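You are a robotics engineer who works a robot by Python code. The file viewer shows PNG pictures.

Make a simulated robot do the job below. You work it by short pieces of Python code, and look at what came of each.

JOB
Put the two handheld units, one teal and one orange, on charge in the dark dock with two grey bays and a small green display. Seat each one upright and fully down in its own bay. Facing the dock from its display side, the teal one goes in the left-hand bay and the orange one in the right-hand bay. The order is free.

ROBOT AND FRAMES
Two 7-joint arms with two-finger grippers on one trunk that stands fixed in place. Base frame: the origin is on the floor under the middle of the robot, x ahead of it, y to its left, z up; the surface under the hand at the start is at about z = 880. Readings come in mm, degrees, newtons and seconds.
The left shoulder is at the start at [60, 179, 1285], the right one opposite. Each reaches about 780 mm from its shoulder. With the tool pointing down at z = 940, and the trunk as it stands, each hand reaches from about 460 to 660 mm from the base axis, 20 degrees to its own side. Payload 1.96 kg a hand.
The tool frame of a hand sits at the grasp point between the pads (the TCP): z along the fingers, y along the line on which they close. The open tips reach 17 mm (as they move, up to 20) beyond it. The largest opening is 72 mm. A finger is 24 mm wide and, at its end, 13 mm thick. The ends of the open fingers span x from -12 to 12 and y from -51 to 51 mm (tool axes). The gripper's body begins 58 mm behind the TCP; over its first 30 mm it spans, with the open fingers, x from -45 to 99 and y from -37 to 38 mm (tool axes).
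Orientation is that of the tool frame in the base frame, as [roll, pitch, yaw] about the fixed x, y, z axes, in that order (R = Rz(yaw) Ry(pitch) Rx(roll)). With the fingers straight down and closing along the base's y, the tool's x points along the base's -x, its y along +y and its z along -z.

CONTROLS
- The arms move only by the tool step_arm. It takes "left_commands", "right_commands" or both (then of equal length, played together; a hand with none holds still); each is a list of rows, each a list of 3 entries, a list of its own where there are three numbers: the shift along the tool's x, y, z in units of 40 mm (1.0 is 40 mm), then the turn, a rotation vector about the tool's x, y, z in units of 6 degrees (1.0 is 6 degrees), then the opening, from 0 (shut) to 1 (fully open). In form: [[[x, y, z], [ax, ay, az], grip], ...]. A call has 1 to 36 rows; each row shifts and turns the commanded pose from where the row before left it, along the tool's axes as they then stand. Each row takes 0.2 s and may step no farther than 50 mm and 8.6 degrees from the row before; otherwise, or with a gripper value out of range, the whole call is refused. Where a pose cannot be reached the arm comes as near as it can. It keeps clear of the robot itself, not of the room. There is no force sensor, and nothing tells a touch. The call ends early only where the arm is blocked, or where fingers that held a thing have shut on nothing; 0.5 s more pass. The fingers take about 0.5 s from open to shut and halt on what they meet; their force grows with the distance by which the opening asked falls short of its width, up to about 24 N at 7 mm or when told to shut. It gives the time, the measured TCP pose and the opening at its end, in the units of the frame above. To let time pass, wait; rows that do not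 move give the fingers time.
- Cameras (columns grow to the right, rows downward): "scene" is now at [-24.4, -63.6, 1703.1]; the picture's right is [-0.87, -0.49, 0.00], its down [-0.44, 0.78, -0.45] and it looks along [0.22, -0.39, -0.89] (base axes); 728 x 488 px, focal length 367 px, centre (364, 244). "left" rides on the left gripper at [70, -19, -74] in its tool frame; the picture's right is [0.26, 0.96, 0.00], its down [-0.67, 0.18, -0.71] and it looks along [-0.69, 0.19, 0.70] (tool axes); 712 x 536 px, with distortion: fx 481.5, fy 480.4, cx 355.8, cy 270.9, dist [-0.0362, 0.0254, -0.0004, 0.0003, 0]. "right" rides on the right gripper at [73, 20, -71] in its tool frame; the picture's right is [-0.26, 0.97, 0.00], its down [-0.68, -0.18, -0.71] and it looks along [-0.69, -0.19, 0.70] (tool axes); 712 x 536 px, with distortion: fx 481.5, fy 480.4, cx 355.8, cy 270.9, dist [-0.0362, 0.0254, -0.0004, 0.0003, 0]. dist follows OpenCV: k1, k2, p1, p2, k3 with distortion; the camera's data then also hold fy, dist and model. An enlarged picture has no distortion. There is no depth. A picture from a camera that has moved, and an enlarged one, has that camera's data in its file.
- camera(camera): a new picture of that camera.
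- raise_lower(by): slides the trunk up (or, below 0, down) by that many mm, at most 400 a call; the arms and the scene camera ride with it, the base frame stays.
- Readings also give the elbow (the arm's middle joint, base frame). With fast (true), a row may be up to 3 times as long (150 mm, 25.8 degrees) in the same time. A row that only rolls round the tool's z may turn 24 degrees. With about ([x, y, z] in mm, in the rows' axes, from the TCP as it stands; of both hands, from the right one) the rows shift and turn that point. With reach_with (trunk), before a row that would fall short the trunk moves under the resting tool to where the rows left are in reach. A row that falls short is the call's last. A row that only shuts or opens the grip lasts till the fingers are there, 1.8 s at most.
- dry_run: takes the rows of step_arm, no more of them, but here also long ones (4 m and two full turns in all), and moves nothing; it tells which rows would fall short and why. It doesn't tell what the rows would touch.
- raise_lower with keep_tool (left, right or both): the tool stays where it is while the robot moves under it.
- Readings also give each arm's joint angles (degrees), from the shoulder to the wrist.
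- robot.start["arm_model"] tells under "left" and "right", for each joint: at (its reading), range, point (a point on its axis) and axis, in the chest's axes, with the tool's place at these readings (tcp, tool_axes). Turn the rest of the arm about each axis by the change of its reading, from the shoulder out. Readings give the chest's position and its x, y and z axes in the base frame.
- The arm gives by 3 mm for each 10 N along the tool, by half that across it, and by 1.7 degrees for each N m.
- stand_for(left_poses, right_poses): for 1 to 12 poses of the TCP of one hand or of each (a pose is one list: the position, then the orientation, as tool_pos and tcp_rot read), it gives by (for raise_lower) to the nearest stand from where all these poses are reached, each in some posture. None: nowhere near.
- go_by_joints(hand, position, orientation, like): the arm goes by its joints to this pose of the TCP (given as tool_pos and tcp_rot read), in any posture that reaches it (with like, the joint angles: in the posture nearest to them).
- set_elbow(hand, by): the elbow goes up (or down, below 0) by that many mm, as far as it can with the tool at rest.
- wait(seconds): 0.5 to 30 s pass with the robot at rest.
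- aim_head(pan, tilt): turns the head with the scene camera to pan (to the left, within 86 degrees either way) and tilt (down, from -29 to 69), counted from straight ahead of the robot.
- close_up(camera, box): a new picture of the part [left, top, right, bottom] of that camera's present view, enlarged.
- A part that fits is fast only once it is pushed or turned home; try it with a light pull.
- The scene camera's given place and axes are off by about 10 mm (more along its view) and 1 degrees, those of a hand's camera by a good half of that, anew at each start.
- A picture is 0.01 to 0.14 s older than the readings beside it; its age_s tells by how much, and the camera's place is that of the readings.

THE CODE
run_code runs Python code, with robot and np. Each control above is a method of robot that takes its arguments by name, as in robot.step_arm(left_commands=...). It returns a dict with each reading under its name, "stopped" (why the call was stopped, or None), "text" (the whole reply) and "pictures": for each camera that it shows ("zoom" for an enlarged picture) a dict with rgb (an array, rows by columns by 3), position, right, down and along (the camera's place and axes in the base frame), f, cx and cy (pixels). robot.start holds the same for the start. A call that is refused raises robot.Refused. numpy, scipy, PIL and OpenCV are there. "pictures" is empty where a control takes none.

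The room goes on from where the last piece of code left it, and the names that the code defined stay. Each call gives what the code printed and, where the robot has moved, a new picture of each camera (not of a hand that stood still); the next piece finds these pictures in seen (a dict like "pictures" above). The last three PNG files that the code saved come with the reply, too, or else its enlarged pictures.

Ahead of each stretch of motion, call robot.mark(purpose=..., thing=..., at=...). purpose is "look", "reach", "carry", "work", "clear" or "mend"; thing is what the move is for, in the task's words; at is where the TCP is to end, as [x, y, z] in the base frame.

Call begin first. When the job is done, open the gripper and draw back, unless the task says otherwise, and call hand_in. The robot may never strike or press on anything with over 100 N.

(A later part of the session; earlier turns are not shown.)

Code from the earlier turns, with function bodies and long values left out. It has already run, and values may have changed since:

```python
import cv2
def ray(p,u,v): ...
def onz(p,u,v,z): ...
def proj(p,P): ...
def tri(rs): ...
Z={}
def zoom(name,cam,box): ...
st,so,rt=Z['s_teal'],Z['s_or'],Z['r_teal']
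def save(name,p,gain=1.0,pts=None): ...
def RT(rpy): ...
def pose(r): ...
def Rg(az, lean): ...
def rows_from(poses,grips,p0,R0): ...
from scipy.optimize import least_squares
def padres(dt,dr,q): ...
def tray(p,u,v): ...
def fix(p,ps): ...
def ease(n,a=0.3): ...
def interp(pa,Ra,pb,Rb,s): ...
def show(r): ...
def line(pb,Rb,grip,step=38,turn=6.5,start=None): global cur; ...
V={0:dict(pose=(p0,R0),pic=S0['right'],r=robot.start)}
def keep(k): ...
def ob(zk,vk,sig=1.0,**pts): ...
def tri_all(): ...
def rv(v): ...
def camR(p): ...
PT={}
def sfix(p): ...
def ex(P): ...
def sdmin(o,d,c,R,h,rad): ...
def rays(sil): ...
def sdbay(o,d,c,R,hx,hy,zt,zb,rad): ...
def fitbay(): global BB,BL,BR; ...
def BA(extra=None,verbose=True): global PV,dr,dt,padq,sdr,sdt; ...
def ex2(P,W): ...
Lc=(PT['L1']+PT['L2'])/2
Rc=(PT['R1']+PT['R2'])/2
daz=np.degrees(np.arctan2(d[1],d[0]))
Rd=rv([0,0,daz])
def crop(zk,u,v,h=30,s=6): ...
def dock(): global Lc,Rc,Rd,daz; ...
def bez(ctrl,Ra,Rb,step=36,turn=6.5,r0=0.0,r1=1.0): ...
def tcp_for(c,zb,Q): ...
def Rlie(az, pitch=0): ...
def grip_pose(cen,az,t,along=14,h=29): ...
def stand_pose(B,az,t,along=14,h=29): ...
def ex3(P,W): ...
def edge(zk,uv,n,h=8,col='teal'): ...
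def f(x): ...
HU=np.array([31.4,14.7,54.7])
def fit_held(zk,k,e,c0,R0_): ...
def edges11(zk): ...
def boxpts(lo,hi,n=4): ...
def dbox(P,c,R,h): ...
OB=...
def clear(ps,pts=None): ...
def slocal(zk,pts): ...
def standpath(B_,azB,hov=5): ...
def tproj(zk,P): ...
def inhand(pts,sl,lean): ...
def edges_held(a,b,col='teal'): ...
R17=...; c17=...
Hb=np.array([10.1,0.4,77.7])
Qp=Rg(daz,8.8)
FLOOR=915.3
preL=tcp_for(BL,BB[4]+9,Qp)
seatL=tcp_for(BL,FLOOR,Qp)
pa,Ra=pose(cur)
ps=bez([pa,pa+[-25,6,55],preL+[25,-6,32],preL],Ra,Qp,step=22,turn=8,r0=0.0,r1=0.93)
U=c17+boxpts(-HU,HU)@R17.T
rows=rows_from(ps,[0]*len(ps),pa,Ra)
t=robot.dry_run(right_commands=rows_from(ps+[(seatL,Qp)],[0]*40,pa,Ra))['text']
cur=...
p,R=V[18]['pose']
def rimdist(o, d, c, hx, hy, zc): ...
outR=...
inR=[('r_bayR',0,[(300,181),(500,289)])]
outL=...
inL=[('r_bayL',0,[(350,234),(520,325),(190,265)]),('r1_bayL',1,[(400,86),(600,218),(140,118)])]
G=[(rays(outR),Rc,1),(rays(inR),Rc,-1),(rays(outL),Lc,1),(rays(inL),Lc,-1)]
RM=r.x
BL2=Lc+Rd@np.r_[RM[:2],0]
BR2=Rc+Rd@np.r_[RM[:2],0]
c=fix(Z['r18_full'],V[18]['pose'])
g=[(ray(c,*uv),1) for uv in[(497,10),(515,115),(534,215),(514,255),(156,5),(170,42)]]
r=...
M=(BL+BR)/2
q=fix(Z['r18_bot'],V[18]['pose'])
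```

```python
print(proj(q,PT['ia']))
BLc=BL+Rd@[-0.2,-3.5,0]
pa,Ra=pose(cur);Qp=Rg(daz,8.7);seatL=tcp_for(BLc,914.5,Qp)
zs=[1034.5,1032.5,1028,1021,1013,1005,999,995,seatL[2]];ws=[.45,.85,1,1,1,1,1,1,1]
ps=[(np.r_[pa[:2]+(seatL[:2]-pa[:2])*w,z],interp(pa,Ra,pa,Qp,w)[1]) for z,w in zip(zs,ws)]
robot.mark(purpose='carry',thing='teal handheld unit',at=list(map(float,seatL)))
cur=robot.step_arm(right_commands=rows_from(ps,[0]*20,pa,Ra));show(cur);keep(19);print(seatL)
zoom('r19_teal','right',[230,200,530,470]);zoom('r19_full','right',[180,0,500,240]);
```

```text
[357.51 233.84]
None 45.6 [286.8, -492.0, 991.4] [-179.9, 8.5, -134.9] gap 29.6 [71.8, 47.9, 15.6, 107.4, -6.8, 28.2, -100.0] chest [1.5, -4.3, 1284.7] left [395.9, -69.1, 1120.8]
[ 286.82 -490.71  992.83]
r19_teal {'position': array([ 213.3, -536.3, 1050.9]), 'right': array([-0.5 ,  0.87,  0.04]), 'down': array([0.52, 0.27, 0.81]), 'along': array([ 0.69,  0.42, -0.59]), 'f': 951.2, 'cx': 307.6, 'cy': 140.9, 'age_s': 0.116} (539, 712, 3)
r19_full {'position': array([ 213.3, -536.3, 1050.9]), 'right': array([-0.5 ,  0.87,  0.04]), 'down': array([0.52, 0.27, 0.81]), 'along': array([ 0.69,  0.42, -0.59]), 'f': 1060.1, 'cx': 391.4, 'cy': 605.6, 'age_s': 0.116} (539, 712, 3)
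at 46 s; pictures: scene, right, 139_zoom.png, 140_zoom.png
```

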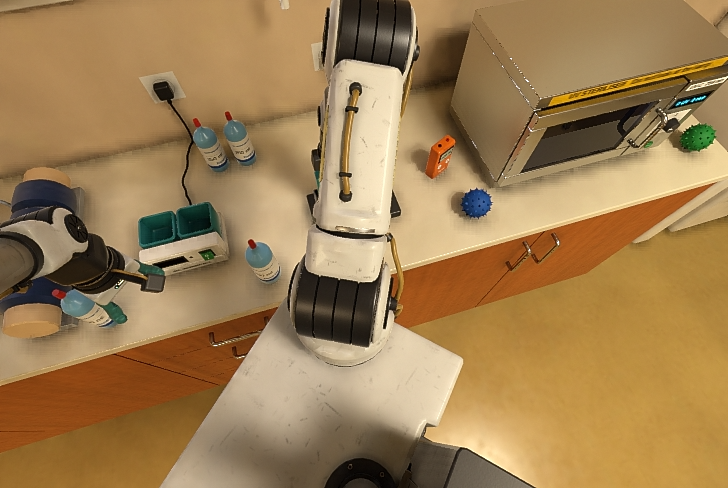

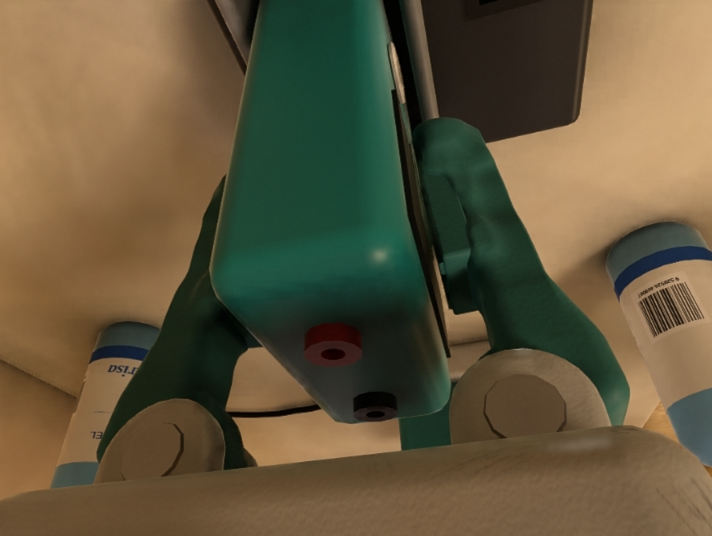

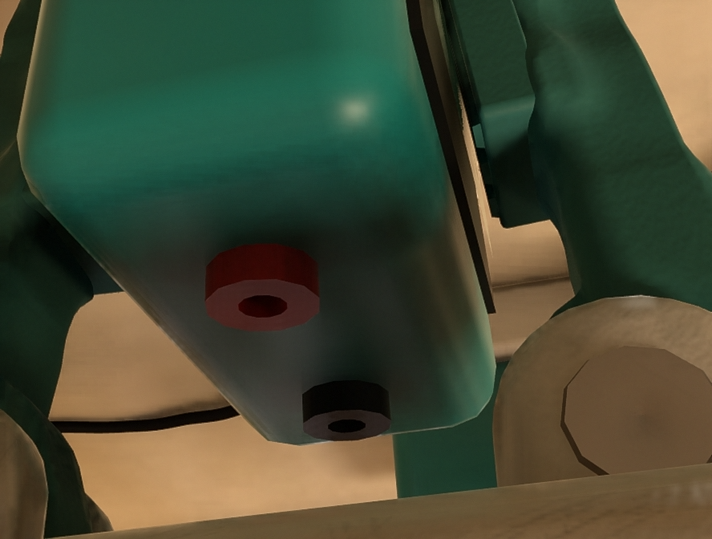

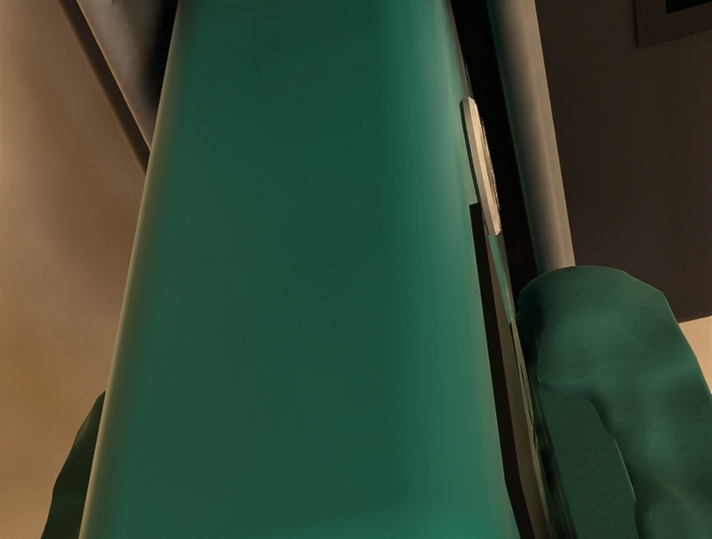

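```python
def rimfit(zk,k,pts,B):
    c=fix(Z[zk],V[k]['pose']);g=[(ray(c,*uv),sg) for uv,sg in pts]
    r=least_squares(lambda x:[rimdist(o,d,B+Rd@np.r_[x[:2],0],RM[2],RM[3],RM[4]+x[2])-sg*RM[5] for (o,d),sg in g]+[x[2]*.1,x[0]*.02],[0,-2,0])
    p,R=V[k]['pose'];print('bay off',r.x,r.fun,'unit bottom',Rd.T@(p+R@Hb-B));return r.x
rimfit('r19_full',19,[((535,10),1),((572,250),1),((96,10),1),((148,135),1)],BL)
pa,Ra=pose(cur)
robot.mark(purpose='work',thing='teal handheld unit',at=list(map(float,seatL-[0,0,4])))
cur=robot.step_arm(right_commands=rows_from([(pa-[0,0,d],Ra) for d in(1.5,3,4)],[0]*20,pa,Ra));show(cur);keep(20)
def flow(a,b,pts):
    A=cv2.cvtColor(V[a]['pic']['rgb'],cv2.COLOR_RGB2GRAY);B=cv2.cvtColor(V[b]['pic']['rgb'],cv2.COLOR_RGB2GRAY);p=np.float32(pts).reshape(-1,1,2)
    return cv2.calcOpticalFlowPyrLK(A,B,p,None,winSize=(25,25))[0].reshape(-1,2)-p.reshape(-1,2)
pts=[(577,120),(468,21),(670,310),(118,370),(333,354)]
print(flow(19,20,pts))
a=fix(V[19]['pic'],V[19]['pose']);b=fix(V[19]['pic'],(pa-[0,0,4],Ra));print('if free',[proj(b,onz(a,*uv,909))-uv for uv in pts[:4]])
```

```text
bay off [ 0.   -3.63 -6.69] [-0.09 -0.1  -0.5   0.31 -0.67  0.  ] unit bottom [-1.4  -4.54 -3.2 ]
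None 46.4 [287.2, -490.8, 988.5] [-179.9, 8.5, -134.9] gap 29.6 [71.8, 48.5, 15.5, 107.1, -6.9, 27.8, -100.0] chest [1.5, -4.1, 1284.7] left [395.9, -69.0, 1120.9]
[[ 1.74  4.93]
 [ 1.14  3.76]
 [ 4.15  9.5 ]
 [-2.81  5.15]
 [-0.06 -0.02]]
if free [array([3.31, 6.55]), array([2.27, 6.29]), array([2.71, 5.48]), array([-1.45,  5.22])]
at 46 s; pictures: scene, right
```

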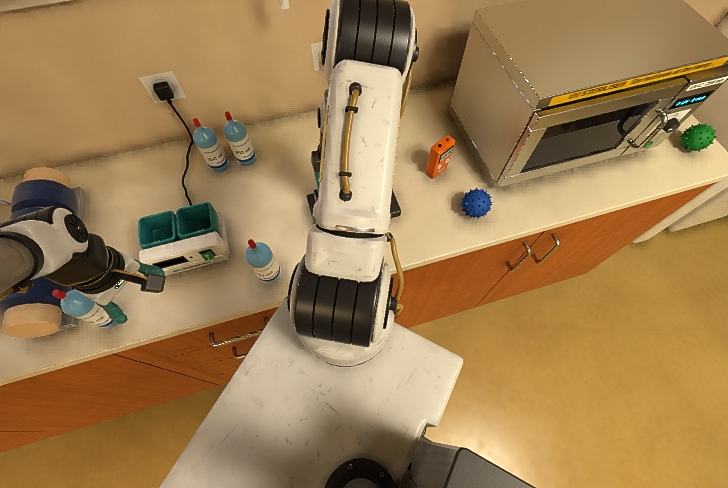

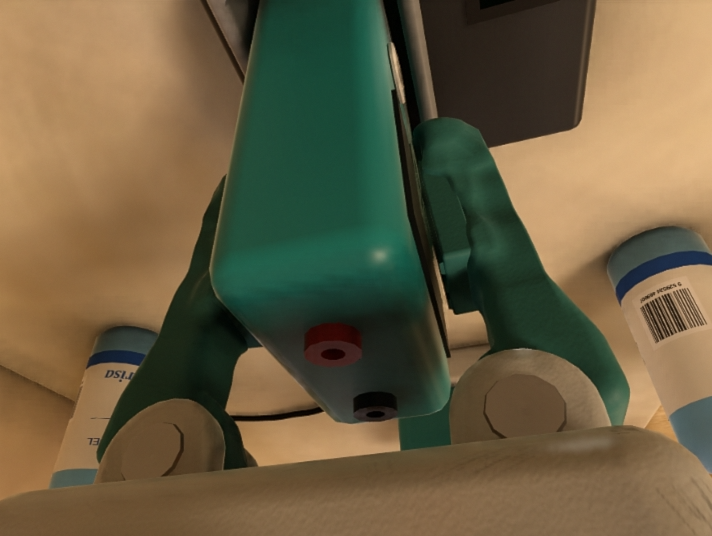

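```python
pa,Ra=pose(cur)
robot.mark(purpose='work',thing='teal handheld unit',at=list(map(float,pa-[0,0,4])))
cur=robot.step_arm(right_commands=rows_from([(pa-[0,0,d],Ra) for d in(1.5,3,4)],[0]*20,pa,Ra));show(cur);keep(21)
pts=[(579,125),(469,25),(645,292),(116,375),(333,354)]
print(flow(20,21,pts))
zoom('r21_full','right',[180,0,500,240]);
```

```text
None 47.1 [287.2, -490.9, 988.4] [-179.9, 8.5, -134.9] gap 29.6 [71.6, 48.9, 15.4, 106.6, -7.0, 28.0, -100.0] chest [0.9, -1.4, 1285.5] left [395.4, -69.4, 1119.0]
[[ 0.73  1.68]
 [-0.2   2.96]
 [ 0.48  1.18]
 [ 0.38  0.82]
 [ 0.16 -0.13]]
r21_full {'position': array([ 214.6, -536.7, 1047.3]), 'right': array([-0.5 ,  0.87,  0.04]), 'down': array([0.52, 0.27, 0.81]), 'along': array([ 0.69,  0.42, -0.59]), 'f': 1060.1, 'cx': 391.4, 'cy': 605.6, 'age_s': 0.121} (539, 712, 3)
at 47 s; pictures: scene, 147_zoom.png
```

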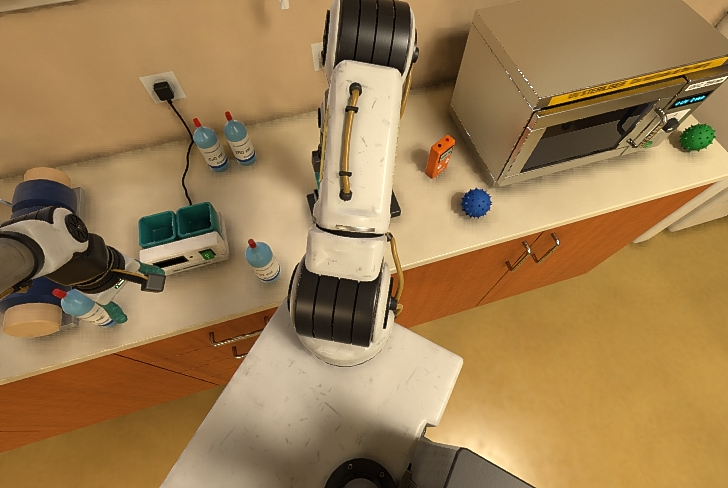

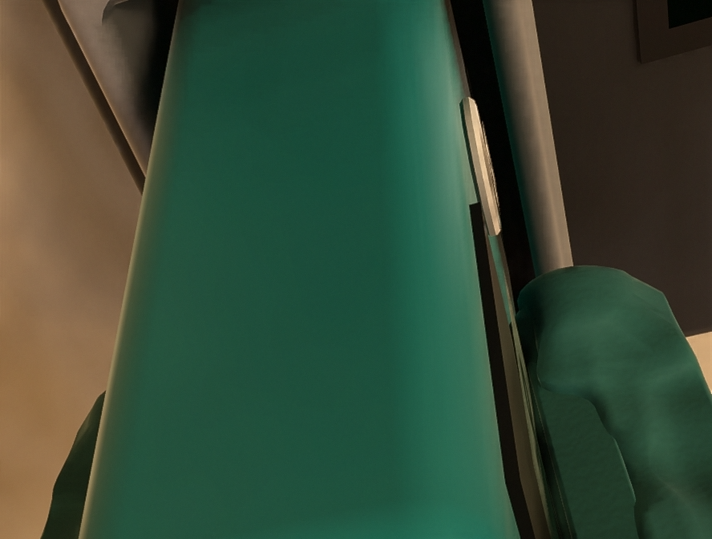

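```python
zs_=PT['tr'][2];ob_,or_=onz(sfix(so),342,165,zs_),onz(sfix(so),405,118,zs_);oc=(ob_+or_)/2;oaz=np.degrees(np.arctan2(*(ob_-or_)[1::-1]));print(oc,oaz,np.linalg.norm(ob_-or_))
pa,Ra=pose(cur);TEALC=(pa+Ra@Hb)[:2];SEATZ=(pa+Ra@Hb)[2];print(TEALC,SEATZ)
OB['teal']=(np.r_[TEALC,910+57],Rd,[31.5,15,57]);OB['orange']=(np.r_[oc[:2],880+57],rv([0,0,oaz]),[31.5,15,57])
GP=np.vstack([boxpts((62,0,-105),(104,40,-58)),boxpts((-45,-42,-118),(45,42,-58)),boxpts((-20,-55,-75),(20,55,-45)),boxpts((-12,-55,-45),(12,-24,17)),boxpts((-12,24,-45),(12,55,17)),boxpts((-40,-40,-230),(40,40,-118))])
LO=-11;Qo=Rg(oaz,LO);go=np.r_[oc[:2],960.];pre=go-72*Qo[:,2]
up1=pa+[0,0,62]
ps=bez([pa,pa+[0,0,75],pa+[0,0,95],pre+[60,75,50],pre],Ra,Qo,step=34,turn=6,r0=0.2,r1=1.0)
c1=clear(ps+[(go,Qo)]);print(len(ps),c1,[clear([p])['teal'] for p in ps])
more=[(go,Qo),(go+[5,10,70],Qo),(np.r_[BR[:2],1040],Rg(45,LO)),(np.r_[BR[:2],985],Rg(45,LO))]
t=robot.dry_run(right_commands=rows_from(ps+more,[.7]*40,pa,Ra))['text'];print(t,clear(more))
if 'every row' in t and min(c1.values())>=5:
    robot.mark(purpose='clear',thing='teal handheld unit',at=list(map(float,up1)))
    cur=robot.step_arm(right_commands=rows_from([(pa+[0,0,3.5],Ra)]*2,[0,.7],pa,Ra));show(cur);keep(22)
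    zoom('r22_teal','right',[230,200,530,470])
```

```text
[  99.52 -723.69  993.15] 70.21629711896274 28.34902252459341
[ 288.07 -489.65] 910.0600189453264
14 {'dock': 62, 'bays': 26, 'b2': 211, 'b1': 264, 'b3': 158, 'warm': 257, 'table': 61, 'ster': 37, 'teal': 8, 'orange': 7} [9, 9, 8, 15, 29, 52, 80, 109, 136, 151, 169, 184, 194, 197]
every row is in reach {'dock': 54, 'bays': 18, 'b2': 263, 'b1': 321, 'b3': 214, 'warm': 325, 'table': 61, 'ster': 37, 'teal': 14, 'orange': 7}
None 48.1 [286.9, -491.2, 988.1] [179.9, 8.6, -135.0] gap 50.1 [71.7, 48.8, 15.4, 106.9, -7.0, 27.8, -100.0] chest [2.5, -0.9, 1283.6] left [395.9, -69.9, 1119.0]
r22_teal {'position': array([ 214. , -535.3, 1046.5]), 'right': array([-0.5 ,  0.86,  0.04]), 'down': array([0.53, 0.27, 0.81]), 'along': array([ 0.69,  0.42, -0.59]), 'f': 951.2, 'cx': 307.6, 'cy': 140.9, 'age_s': 0.141} (539, 712, 3)
at 48 s; pictures: scene, right, 152_zoom.png
```

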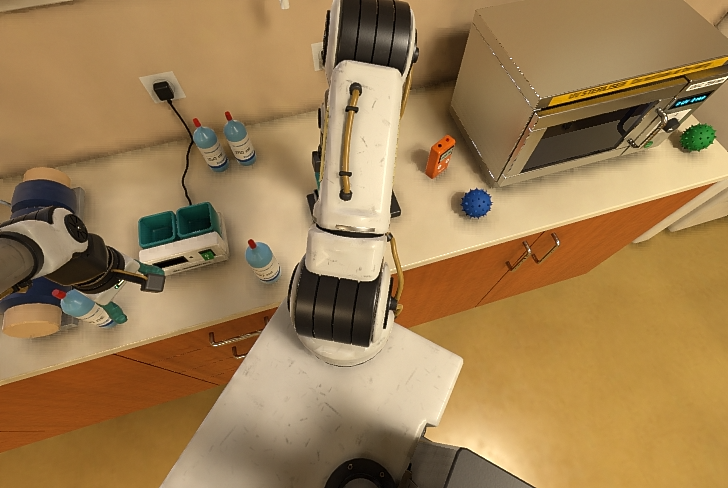

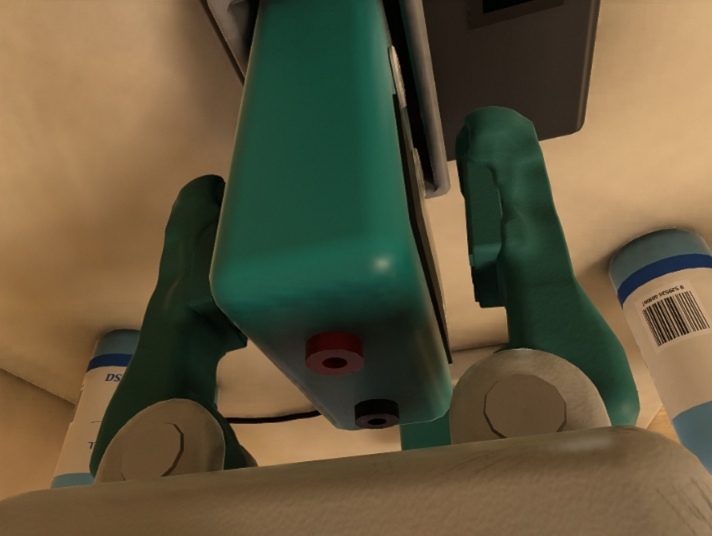

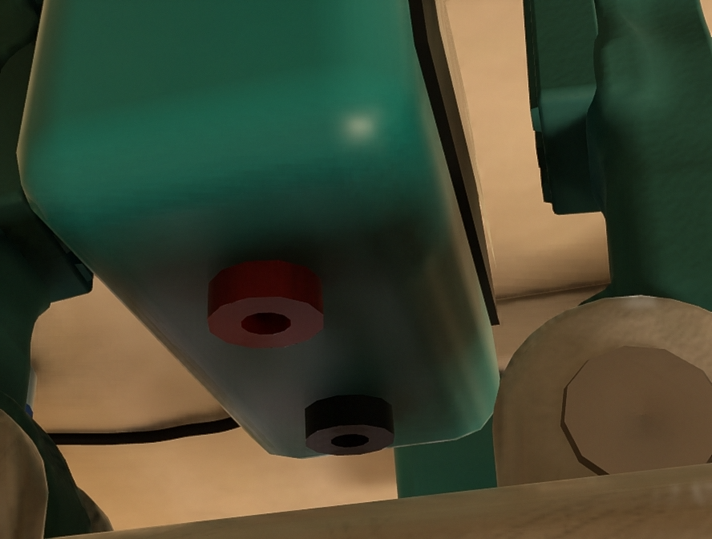

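```python
pa,Ra=pose(cur)
ps=bez([pa,pa+[0,0,75],pa+[0,0,95],pre+[60,75,50],pre],Ra,Qo,step=30,turn=6,r0=0.2,r1=1.0)
robot.mark(purpose='reach',thing='orange handheld unit',at=list(map(float,go)))
cur=robot.step_arm(right_commands=rows_from(ps,[.7]*40,pa,Ra));show(cur);keep(23);print(pre)
zoom('r23_or','right',[240,0,480,230]);zoom('s23_dock','scene',[290,140,410,240]);
```

```text
None 51.6 [103.5, -709.1, 1031.2] [-179.8, -10.9, -109.9] gap 50.1 [91.4, 57.5, 11.7, 75.9, -22.7, 39.1, -139.3] chest [0.3, -2.6, 1285.1] left [396.8, -70.1, 1120.6]
[ 104.17 -710.77 1030.68]
r23_or {'position': array([  65.7, -757.3, 1114.5]), 'right': array([-0.82,  0.57, -0.05]), 'down': array([0.44, 0.69, 0.58]), 'along': array([ 0.36,  0.45, -0.82]), 'f': 1112.9, 'cx': 346.3, 'cy': 633.6, 'age_s': 0.136} (539, 712, 3)
s23_dock {'position': array([ -24.8,  -64.6, 1702.9]), 'right': array([-0.87, -0.49, -0.  ]), 'down': array([-0.44,  0.78, -0.45]), 'along': array([ 0.22, -0.39, -0.89]), 'f': 1789.6, 'cx': 432.3, 'cy': 507.5, 'age_s': 0.137} (488, 728, 3)
at 52 s; pictures: scene, right, 156_zoom.png, 157_zoom.png
```

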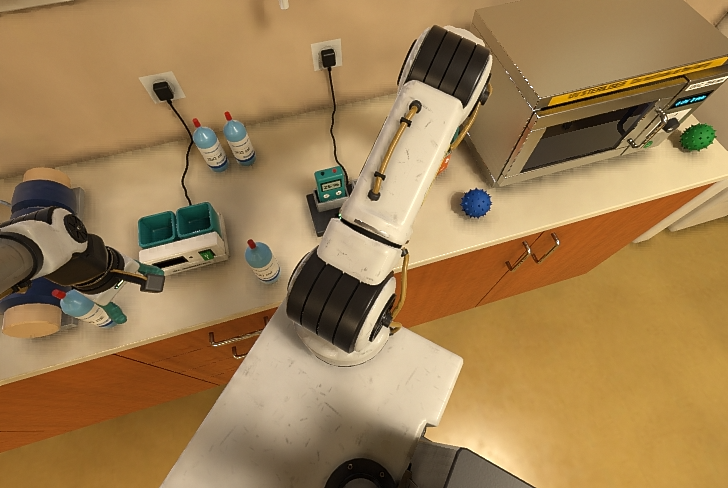

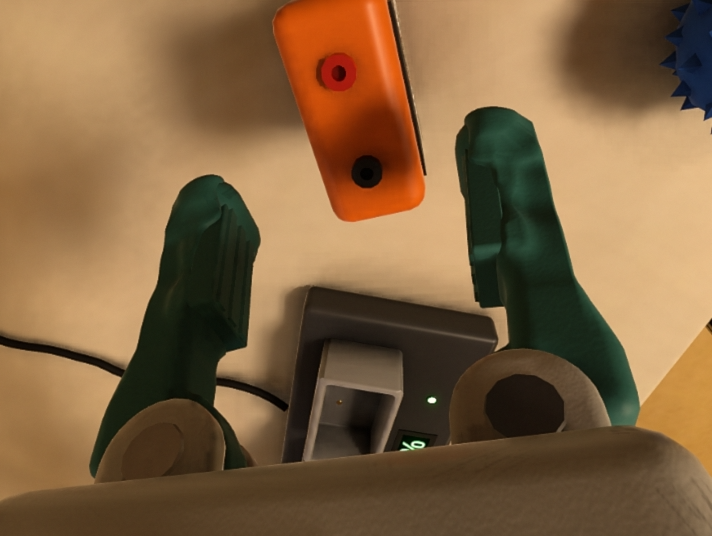

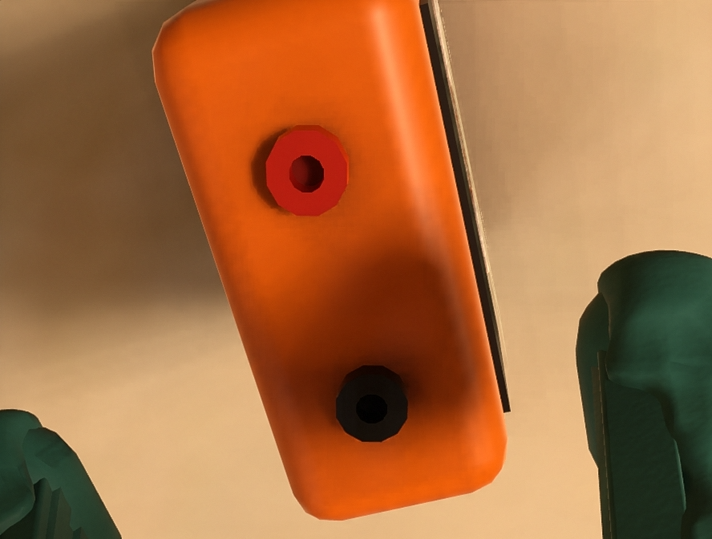

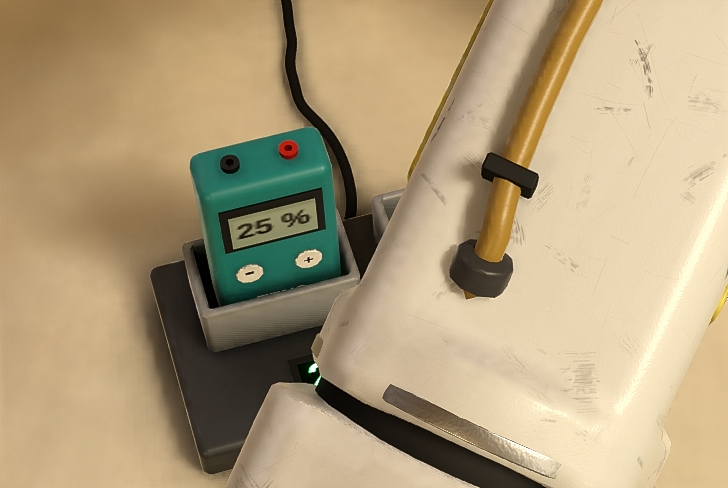

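```python
c=fix(Z['r23_or'],V[23]['pose']);a=onz(c,306.5,174,zs_);b=onz(c,371.5,409,zs_);oc=(a+b)/2;oaz=np.degrees(np.arctan2(*(b-a)[1::-1]));print(oc,np.linalg.norm(a-b),oaz)
c23,R23=inhand([('tr','r23_or',(306.5,174),1),('tb','r23_or',(371.5,409),1),('tdisp','r23_or',(510,411),2)],[('r23_or',edge('r23_or',uv,n,col='or')) for uv,n in[((167,120),(1,-.3)),((227,300),(1,-.3)),((277,445),(1,-.3)),((400,509),(.2,1))]],-11)
p,R=V[23]['pose'];print(R@R23[:,2],p+R@(c23+R23@[0,0,-HU[2]]))
zoom('r23_dock','right',[270,280,510,465]);q=fix(Z['r23_dock'],V[23]['pose']);print(proj(q,PT['R2']),proj(q,PT['led']))
```

```text
[  98.2  -718.86  993.15] 28.214444779521756 70.42143052764456
rot [ 0.45 -0.17  0.38] sd [1.36 0.83 0.81 0.77 0.96 0.35] res [-0.04 -0.11  0.29  0.17  0.02  0.9  -0.27 -0.08  0.09  0.83] centre [-7.58  2.3  96.44] bottom [-18.17   2.73 150.1 ]
[ 0.   -0.01  1.  ] [  97.84 -718.26  880.36]
r23_dock {'position': array([  65.7, -757.3, 1114.5]), 'right': array([-0.82,  0.57, -0.05]), 'down': array([0.44, 0.69, 0.58]), 'along': array([ 0.36,  0.45, -0.82]), 'f': 1386.7, 'cx': 256.6, 'cy': -26.3, 'age_s': 0.136} (539, 712, 3)
[217.54 375.65] [482.66 365.27]
at 52 s; pictures: 159_zoom.png
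```

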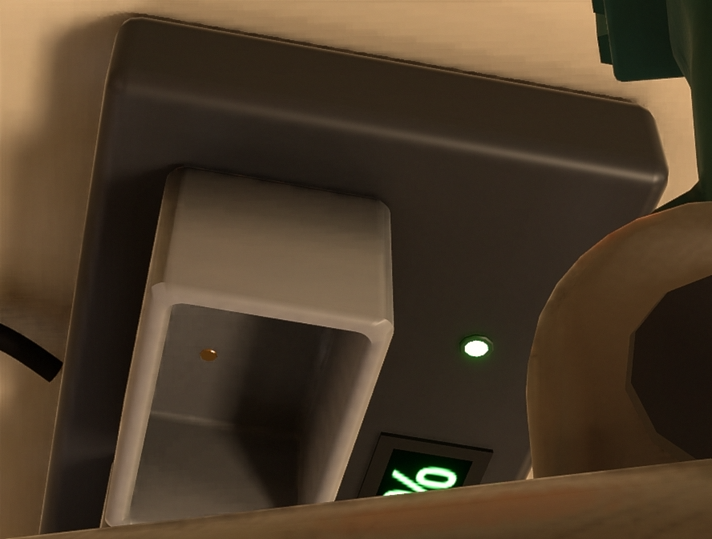

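```python
ob('r23_dock',23,R2=(208.5,354.5));ob('r23_dock',23,2,led=(477,346))
ob('r14_bot',14,1.5,ia=(300.5,220));ob('r18_bot',18,1.5,ia=(348.5,230))
ob('r23_or',23,o_r=(306.5,174),o_b=(371.5,409));ob('s_or','s',o_r=(405,118),o_b=(342,165))
ob('s11_dock','s',L2=(326,251),L1=(371,241))
VA=V;V={k:VA[k] for k in(0,1,2,3,4,5,14,18,23)}
def ex4(P,W): return np.r_[ex3(P,W),(P['o_r'][2]-P['tr'][2])/.2,(P['o_b'][2]-P['tr'][2])/.2,(P['L1'][2]-910.8)/1.5]
BA(ex4);V=VA
Lc=(PT['L1']+PT['L2'])/2;Rc=(PT['R1']+PT['R2'])/2;d=Lc-Rc;daz=np.degrees(np.arctan2(d[1],d[0]));Rd=rv([0,0,daz])
G=[(rays(outR),Rc,1),(rays(inR),Rc,-1),(rays(outL),Lc,1),(rays(inL),Lc,-1),(rays([('r23_dock',23,[(380,372),(345,472),(125,385),(108,490)])]),Rc,1),(rays([('r23_dock',23,[(200,307),(340,329)])]),Rc,-1)]
r=least_squares(lambda x:[rimdist(o,d,c+Rd@np.r_[x[:2],0],*x[2:5])-sg*x[5] for rs,c,sg in G for o,d in rs],[0,7,38,21,940,2.4]);RM=r.x;print(RM,r.fun)
BL=Lc+Rd@np.r_[RM[:2],0];BR=Rc+Rd@np.r_[RM[:2],0];print(daz,BL,BR,BLc)
Qo=Rg(70.5,LO);go=np.array([98.,-718.6,960.])+1.5*rv([0,0,70.5])[:,0]
robot.mark(purpose='reach',thing='orange handheld unit',at=list(map(float,go)))
line(go,Qo,0.7,step=22);keep(24)
cur=robot.step_arm(right_commands=[[[0,0,0],[0,0,0],0]]);show(cur);keep(25);zoom('r25_or','right',[220,200,540,480]);zoom('r25_full','right',[180,0,500,240]);
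```

```text
cost 19.450374197922102 dt [-8.76  0.87 -9.21] [0.7  0.23 0.91] dr [ 0.31 -0.21  0.04] [0.1  0.11 0.02] pad [  4.93   1.3  -19.56  28.57] scene [ -3.64  -2.42 -15.28] [0.33 0.44 0.86]
tr [ 463.08 -576.21  993.16] [0.69 0.45 0.83]
tb [ 490.93 -579.92  993.15] [0.78 0.48 0.83]
tdisp [ 504.08 -565.71  978.01] [0.88 0.49 0.88]
L1 [ 285.5  -500.02  910.86] [0.8  0.45 1.01]
L2 [ 302.5  -483.    910.86] [0.83 0.46 1.01]
Lf [ 324.98 -474.69  913.64] [2.02 0.6  2.83]
Lr [ 277.25 -525.76  940.81] [1.41 0.52 2.28]
Rf [ 254.29 -545.03  913.41] [1.12 0.61 2.37]
tdb [ 453.94 -559.05  946.84] [1.79 0.65 1.51]
R1 [ 214.91 -570.7   910.85] [0.73 0.53 1.01]
R2 [ 231.92 -553.7   910.86] [0.74 0.5  1.01]
led [ 180.92 -519.86  906.17] [0.82 0.55 1.19]
bv [ 555.63 -495.63  900.91] [1.84 0.81 1.64]
Bc [ 561.52 -487.85  923.37] [1.23 0.68 1.11]
hr [ 463.28 -575.18  993.14] [0.73 0.6  0.84]
hb [ 491.11 -579.05  993.19] [0.82 0.57 0.83]
ia [ 553.2  -512.51  922.81] [1.09 0.6  1.11]
c1 [ 411.76 -506.54  897.64] [1.28 0.81 2.13]
c2 [ 412.23 -494.27  897.73] [1.23 0.8  2.05]
c3 [ 412.97 -482.23  897.2 ] [1.2  0.79 1.99]
c4 [ 413.62 -470.04  896.93] [1.17 0.8  1.94]
bt2 [ 579.3  -506.61 1048.43] [1.55 0.99 1.37]
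bt1 [ 631.96 -453.25 1048.46] [1.76 1.12 1.5 ]
o_r [  93.86 -732.09  993.18] [0.76 0.69 0.85]
o_b [ 103.29 -705.56  993.18] [0.73 0.65 0.85]
[[-0.73  0.08 -0.02  0.03  0.06  0.02]
 [ 0.98 -0.18 -0.69 -0.09  0.1   0.01]
 [ 0.37  1.04 -0.5   0.03  0.04  0.  ]
 [-0.48 -0.47  0.44 -0.08  0.06 -0.11]
 [ 0.24 -0.27  0.37  0.01 -0.1   0.19]
 [-0.02 -0.55  0.46  0.14 -0.16  0.26]
 [ 0.04  0.1  -0.01 -0.02  0.01 -0.02]
 [ 0.03  0.29  0.08 -0.03 -0.07 -0.17]
 [ 0.29 -0.1   0.11  0.02 -0.08 -0.04]]
[]
[  0.17   6.97  38.3   21.53 937.25   2.94] [ 0.23  0.58  0.   -0.19 -0.44 -0.08 -0.1   0.14  0.15  0.16 -0.41 -0.52
  0.32 -0.01 -0.51 -0.27 -0.14  0.39  0.29  0.16  0.17  0.06 -0.61  0.15
 -0.17 -0.36 -0.09  0.14 -0.09  0.49  0.04  0.13  0.6  -0.07 -0.27 -0.06]
45.04235232011231 [ 289.19 -486.47  910.86] [ 218.6  -557.16  910.86] [ 287.78 -489.17  916.26]
None 53.0 [100.2, -719.5, 959.3] [180.0, -11.2, -109.5] gap 50.1 [90.3, 69.9, 10.1, 66.9, -24.0, 35.2, -139.5] chest [0.2, -2.7, 1285.1] left [396.7, -70.1, 1120.7]
None 54.5 [100.3, -719.6, 959.1] [180.0, -11.2, -109.5] gap 29.9 [90.3, 69.9, 10.1, 66.9, -24.0, 35.2, -139.5] chest [0.3, -2.7, 1285.1] left [396.8, -70.2, 1120.6]
r25_or {'position': array([  61.3, -766.8, 1042.3]), 'right': array([-0.82,  0.56, -0.05]), 'down': array([0.44, 0.69, 0.57]), 'along': array([ 0.36,  0.45, -0.82]), 'f': 916.5, 'cx': 309.4, 'cy': 135.9, 'age_s': 0.113} (539, 712, 3)
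r25_full {'position': array([  61.3, -766.8, 1042.3]), 'right': array([-0.82,  0.56, -0.05]), 'down': array([0.44, 0.69, 0.57]), 'along': array([ 0.36,  0.45, -0.82]), 'f': 1060.1, 'cx': 391.4, 'cy': 605.6, 'age_s': 0.113} (539, 712, 3)
at 55 s; pictures: scene, right, 164_zoom.png, 165_zoom.png
```

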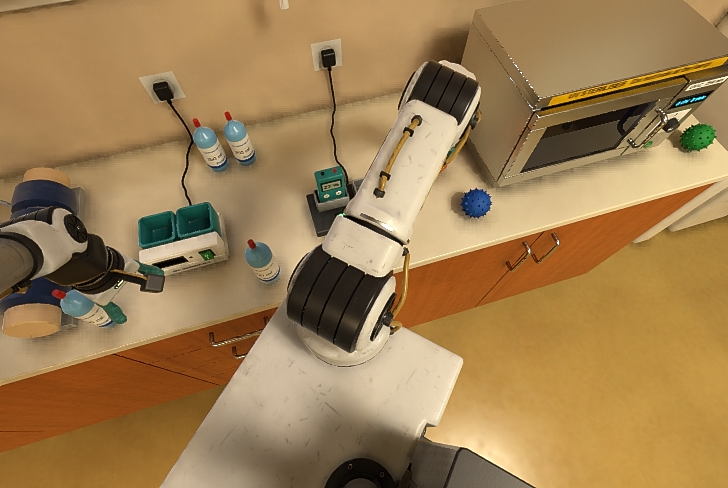

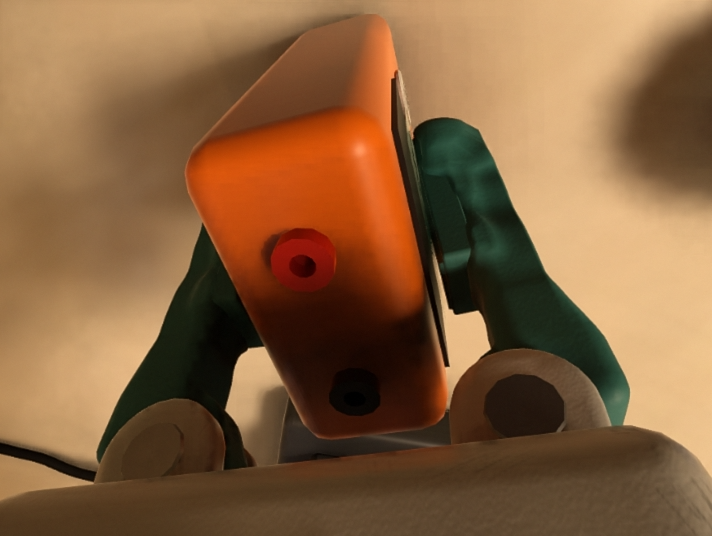

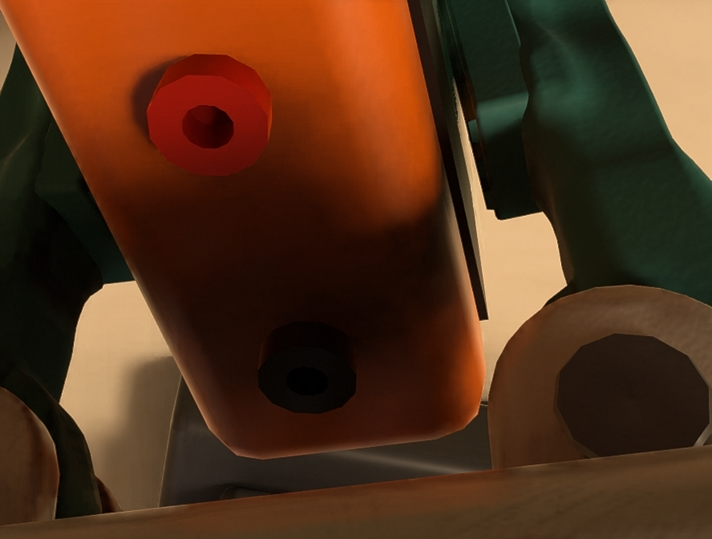

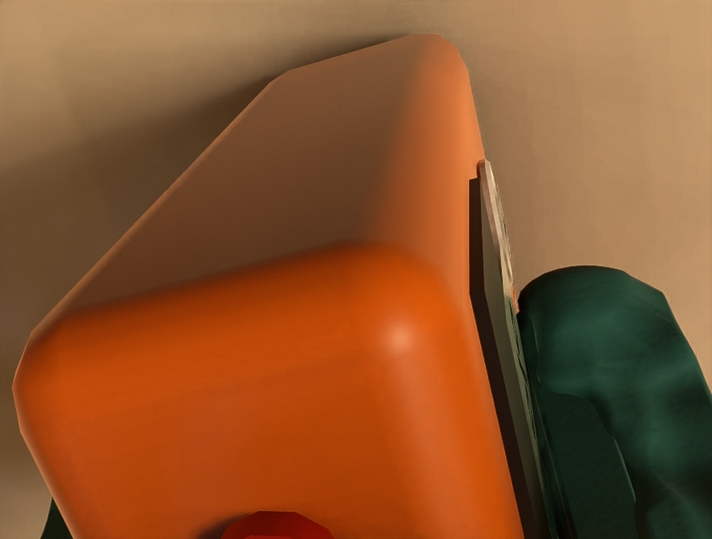

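```python
def oedges(a,b): return [(b,edge(b,uv,n,col='or')) for uv,n in[((80,280),(1,1)),((160,198),(1,1)),((240,115),(1,1)),((350,53),(.3,1)),((45,482),(1,-.5))]]+[(a,edge(a,uv,n,col='or')) for uv,n in[((155,320),(1,-.5)),((340,450),(.1,1))]]
c25,R25=inhand([('tr','r25_or',(208,126.5),1),('tb','r25_or',(307.5,381),1.5),('tdisp','r25_or',(488,319),2),('tdb','r25_full',(479,178),4)],oedges('r25_or','r25_full'),-11)
pa,Ra=pose(cur);Hb=c25+R25@[0,0,-HU[2]];print(Ra@R25[:,2],pa+Ra@Hb)
lean_h=np.degrees(np.arctan2(-R25[0,2],-R25[2,2]));print(lean_h)
Qp=Rg(daz,lean_h);BRc=BR+Rd@[-0.8,-0.4,0]
OB['bays']=(np.r_[((BL+BR)/2)[:2],924],Rd,[92,25,17]);OB['dock']=(np.r_[((BL+BR)/2+Rd@[0,19,0])[:2],894],Rd,[109,59,14]);OB.pop('orange',None)
preR=tcp_for(BRc,951,Qp);seatR=tcp_for(BRc,910,Qp)
ps=bez([pa,pa+[2,4,105],preR+[-18,-24,38],preR],Ra,Qp,step=24,turn=6,r0=0.12,r1=0.9)
U=c25+boxpts(-HU,HU)@R25.T;c1=clear(ps+[(seatR,Qp)]);c2=clear(ps[3:],U)
print(len(ps),c1,c2,[clear([p],U)['bays'] for p in ps],preR)
t=robot.dry_run(right_commands=rows_from(ps+[(seatR,Qp)],[0]*40,pa,Ra))['text'];print(t)
if 'every row' in t and min(c1.values())>=8 and min(c2.values())>=7 and abs(lean_h+11)<1.5 and abs((pa+Ra@Hb)[2]-880)<2:
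    robot.mark(purpose='carry',thing='orange handheld unit',at=list(map(float,seatR)))
    cur=robot.step_arm(right_commands=rows_from(ps,[0]*40,pa,Ra));show(cur);keep(26)
    zoom('r26_or','right',[220,200,540,480]);zoom('r26_full','right',[180,0,500,240])
```

```text
rot [ 0.38  0.02 -0.3 ] sd [0.15 0.25 0.17 0.25 0.11 0.22] res [ 0.26  0.1  -0.31  0.26 -0.47  0.   -0.38 -2.76  0.55  0.32 -0.1   0.55
 -0.35  0.08  0.2 ] centre [-3.06  0.42 23.31] bottom [-13.48   0.78  77.01]
[0.01 0.   1.  ] [  98.99 -720.98  880.94]
-10.979275501050221
15 {'dock': 61, 'bays': 28, 'b2': 260, 'b1': 318, 'b3': 215, 'warm': 324, 'table': 63, 'ster': 40, 'teal': 16} {'dock': 43, 'bays': 10, 'b2': 302, 'b1': 360, 'b3': 256, 'warm': 344, 'table': 46, 'ster': 117, 'teal': 35} [123, 122, 119, 109, 94, 77, 60, 45, 34, 32, 30, 24, 18, 12, 10] [ 219.88 -557.54 1029.17]
every row is in reach
None 57.8 [219.0, -556.5, 1029.2] [179.7, -11.2, -134.6] gap 29.9 [61.7, 41.3, -0.8, 107.6, -20.9, 29.5, -89.6] chest [1.5, -1.9, 1284.5] left [397.1, -70.3, 1120.5]
r26_or {'position': array([ 163.3, -584.1, 1111.9]), 'right': array([-0.51,  0.86, -0.05]), 'down': array([0.69, 0.44, 0.57]), 'along': array([ 0.51,  0.26, -0.82]), 'f': 916.5, 'cx': 309.4, 'cy': 135.9, 'age_s': 0.124} (539, 712, 3)
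r26_full {'position': array([ 163.3, -584.1, 1111.9]), 'right': array([-0.51,  0.86, -0.05]), 'down': array([0.69, 0.44, 0.57]), 'along': array([ 0.51,  0.26, -0.82]), 'f': 1060.1, 'cx': 391.4, 'cy': 605.6, 'age_s': 0.124} (539, 712, 3)
at 58 s; pictures: scene, right, 170_zoom.png, 171_zoom.png
```

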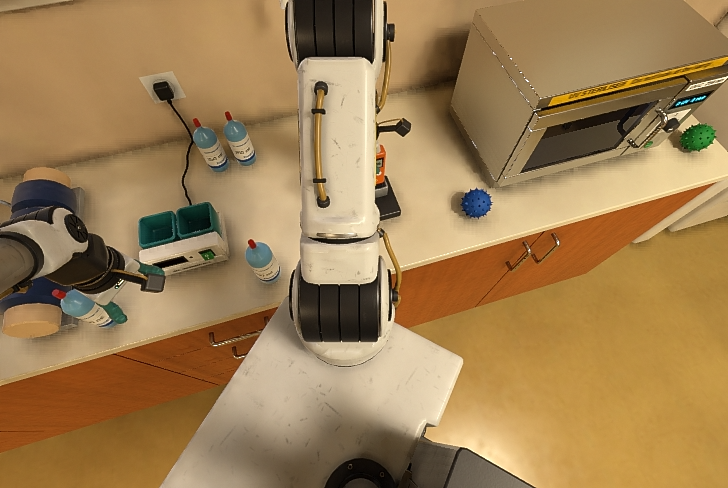

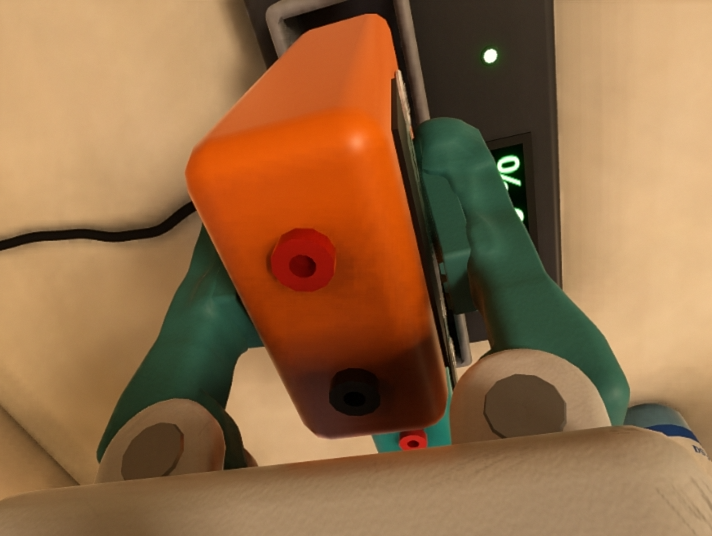

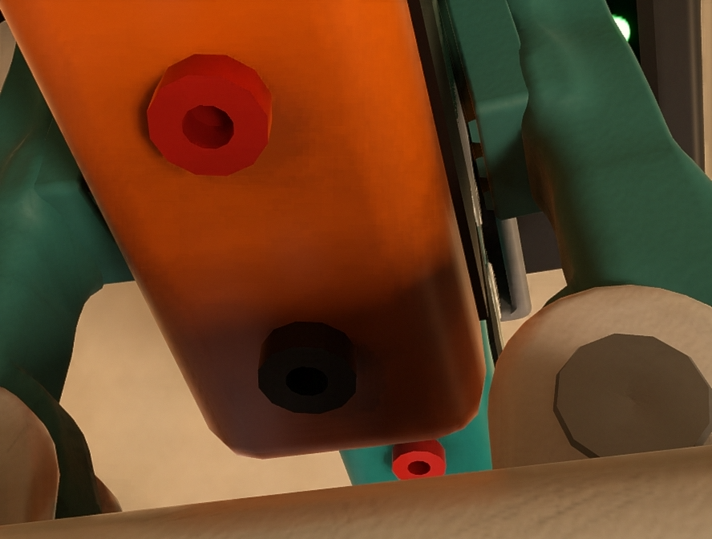

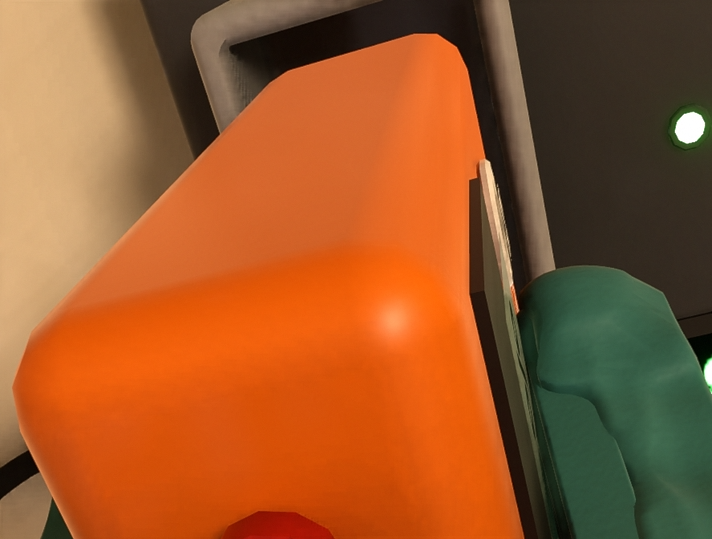

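```python
off=rimfit('r26_full',26,[((510,10),1),((531,130),1),((552,250),1),((197,65),1),((215,120),1),((260,37),-1),((350,10),-1),((478,20),-1),((492,120),-1)],BR)
print(onz(fix(Z['r26_full'],V[26]['pose']),689,127,PT['led'][2])-PT['led'])
p,R=V[26]['pose'];print(Rd.T@R@R25*57.3)
```

```text
bay off [-0.75 -0.67 -1.49] [-0.22 -0.22 -0.22  0.01  0.   -0.01  0.01  0.72 -0.05 -0.15 -0.02] unit bottom [-0.99  1.35 40.19]
[ 0.25 -0.63  0.  ]
[[57.3   0.01  0.22]
 [-0.   57.3  -0.67]
 [-0.22  0.67 57.3 ]]
at 58 s; pictures: none, as the robot has not moved
```

```python
pa,Ra=pose(cur);sh=Rd@[0.2,-1.2,0];D=(pa+Ra@Hb)[2]-910
ds=[1.5,5,11,18,25,31,36,D-1.5,D+.8,D+2.5,D+3.7];ws=[.4,.8]+[1]*9
ps=[(pa+sh*w-[0,0,d],Ra) for d,w in zip(ds,ws)]
robot.mark(purpose='carry',thing='orange handheld unit',at=list(map(float,pa+sh-[0,0,D])))
cur=robot.step_arm(right_commands=rows_from(ps,[0]*20,pa,Ra));show(cur);keep(27);print(ps[-1][0])
p,R=pose(cur);print('bottom',p+R@Hb,Rd.T@(p+R@Hb-BR))
zoom('r27_full','right',[180,0,500,240]);zoom('s27','scene',[340,140,430,230]);
```

```text
None 60.1 [221.8, -557.5, 987.3] [-180.0, -11.2, -134.6] gap 29.9 [60.3, 48.6, -2.1, 104.7, -21.8, 24.9, -87.4] chest [2.0, -1.6, 1284.5] left [396.4, -69.4, 1120.3]
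[ 219.99 -557.21  984.46]
bottom [ 220.03 -558.19  909.14] [ 0.28 -1.74 -1.72]
r27_full {'position': array([ 165.5, -584.1, 1071.5]), 'right': array([-0.51,  0.86, -0.05]), 'down': array([0.69, 0.44, 0.57]), 'along': array([ 0.52,  0.25, -0.82]), 'f': 1060.1, 'cx': 391.4, 'cy': 605.6, 'age_s': 0.132} (539, 712, 3)
s27 {'position': array([ -25.1,  -62.3, 1703.2]), 'right': array([-0.87, -0.49,  0.  ]), 'down': array([-0.44,  0.78, -0.45]), 'along': array([ 0.22, -0.39, -0.89]), 'f': 1988.4, 'cx': 250.1, 'cy': 563.9, 'age_s': 0.132} (488, 728, 3)
at 60 s; pictures: scene, right, 175_zoom.png, 176_zoom.png
```

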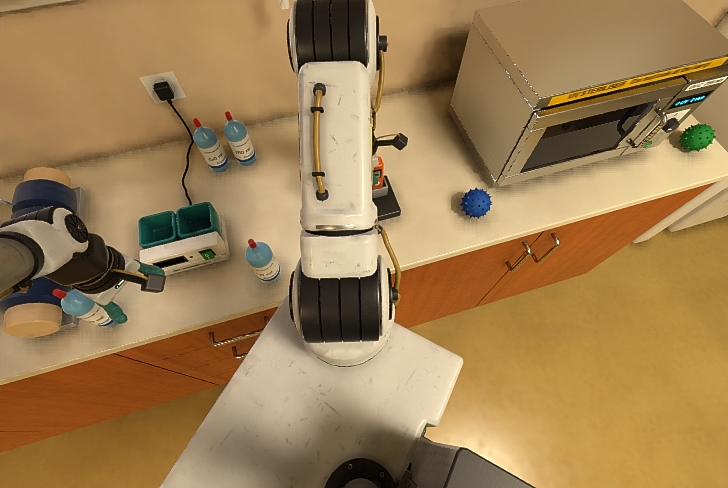

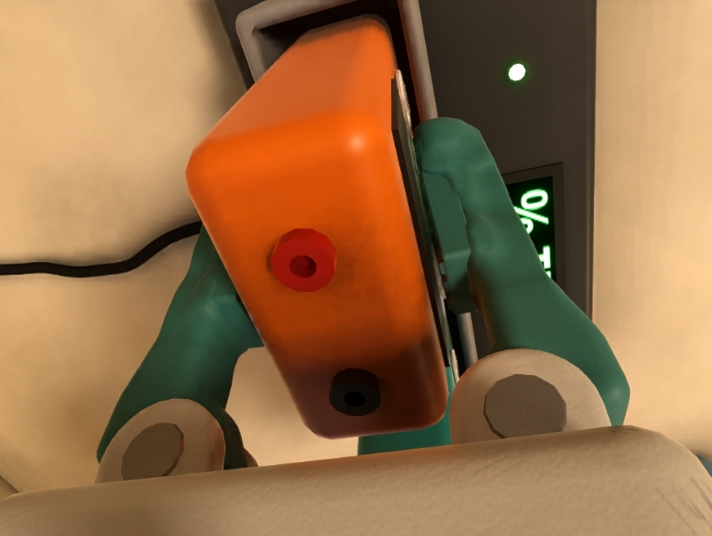

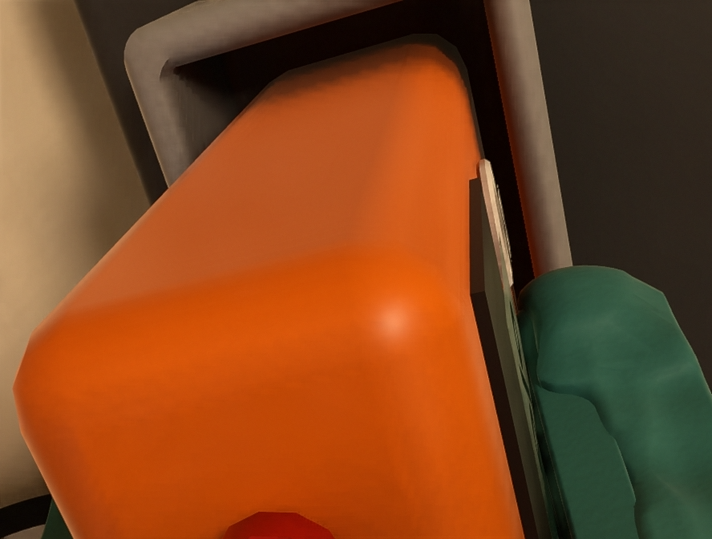

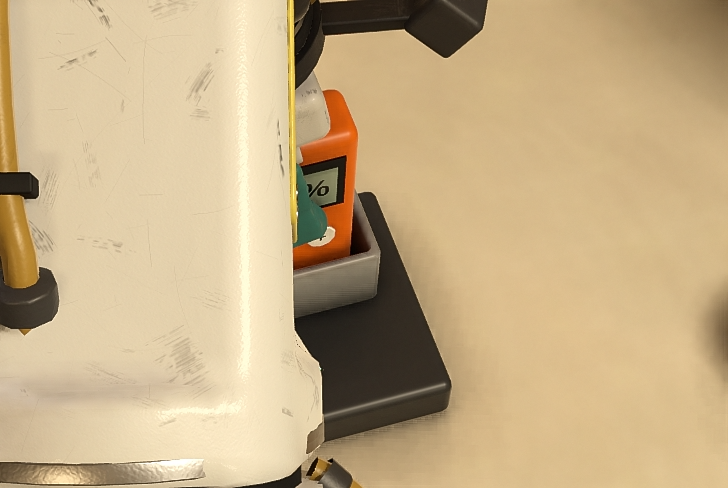

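```python
pa,Ra=pose(cur);OB['orange']=(np.r_[(pa+Ra@Hb)[:2],909+57],Rd,[31.5,15,57])
end=np.array([140,-550,1115.]);p1=pa+[0,0,3]
ps=bez([p1,p1+[0,0,70],p1+[0,0,105],end],Ra,Ra,step=28)
print(clear(ps),[clear([p])['orange'] for p in ps])
rows=rows_from([(p1,Ra),(p1,Ra)]+ps,[0,.8]+[1]*30,pa,Ra);t=robot.dry_run(right_commands=rows)['text'];print(t)
if 'every row' in t and min(clear(ps).values())>=5:
    robot.mark(purpose='clear',thing='orange handheld unit',at=list(map(float,end)))
    cur=robot.step_arm(right_commands=rows);show(cur);keep(28);zoom('r28','right',[150,150,550,460]);zoom('s28','scene',[290,140,430,240])
```

```text
{'dock': 69, 'bays': 36, 'b2': 259, 'b1': 317, 'b3': 216, 'warm': 324, 'table': 97, 'ster': 197, 'teal': 22, 'orange': 8} [8, 8, 9, 20, 42, 57, 67, 72, 74]
every row is in reach
None 63.1 [137.9, -548.1, 1111.2] [-180.0, -11.2, -134.6] gap 71.6 [73.8, 22.5, 0.5, 119.1, -17.7, 34.1, -104.4] chest [0.8, -2.4, 1284.7] left [395.6, -68.7, 1121.2]
r28 {'position': array([  82.3, -576.2, 1194.2]), 'right': array([-0.51,  0.86, -0.05]), 'down': array([0.69, 0.44, 0.57]), 'along': array([ 0.52,  0.25, -0.82]), 'f': 827.4, 'cx': 366.2, 'cy': 209.7, 'age_s': 0.125} (539, 712, 3)
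s28 {'position': array([ -24.8,  -63.5, 1702.9]), 'right': array([-0.87, -0.49, -0.  ]), 'down': array([-0.44,  0.78, -0.45]), 'along': array([ 0.22, -0.39, -0.89]), 'f': 1789.6, 'cx': 383.5, 'cy': 507.5, 'age_s': 0.126} (488, 728, 3)
at 63 s; pictures: scene, right, 181_zoom.png, 182_zoom.png
```

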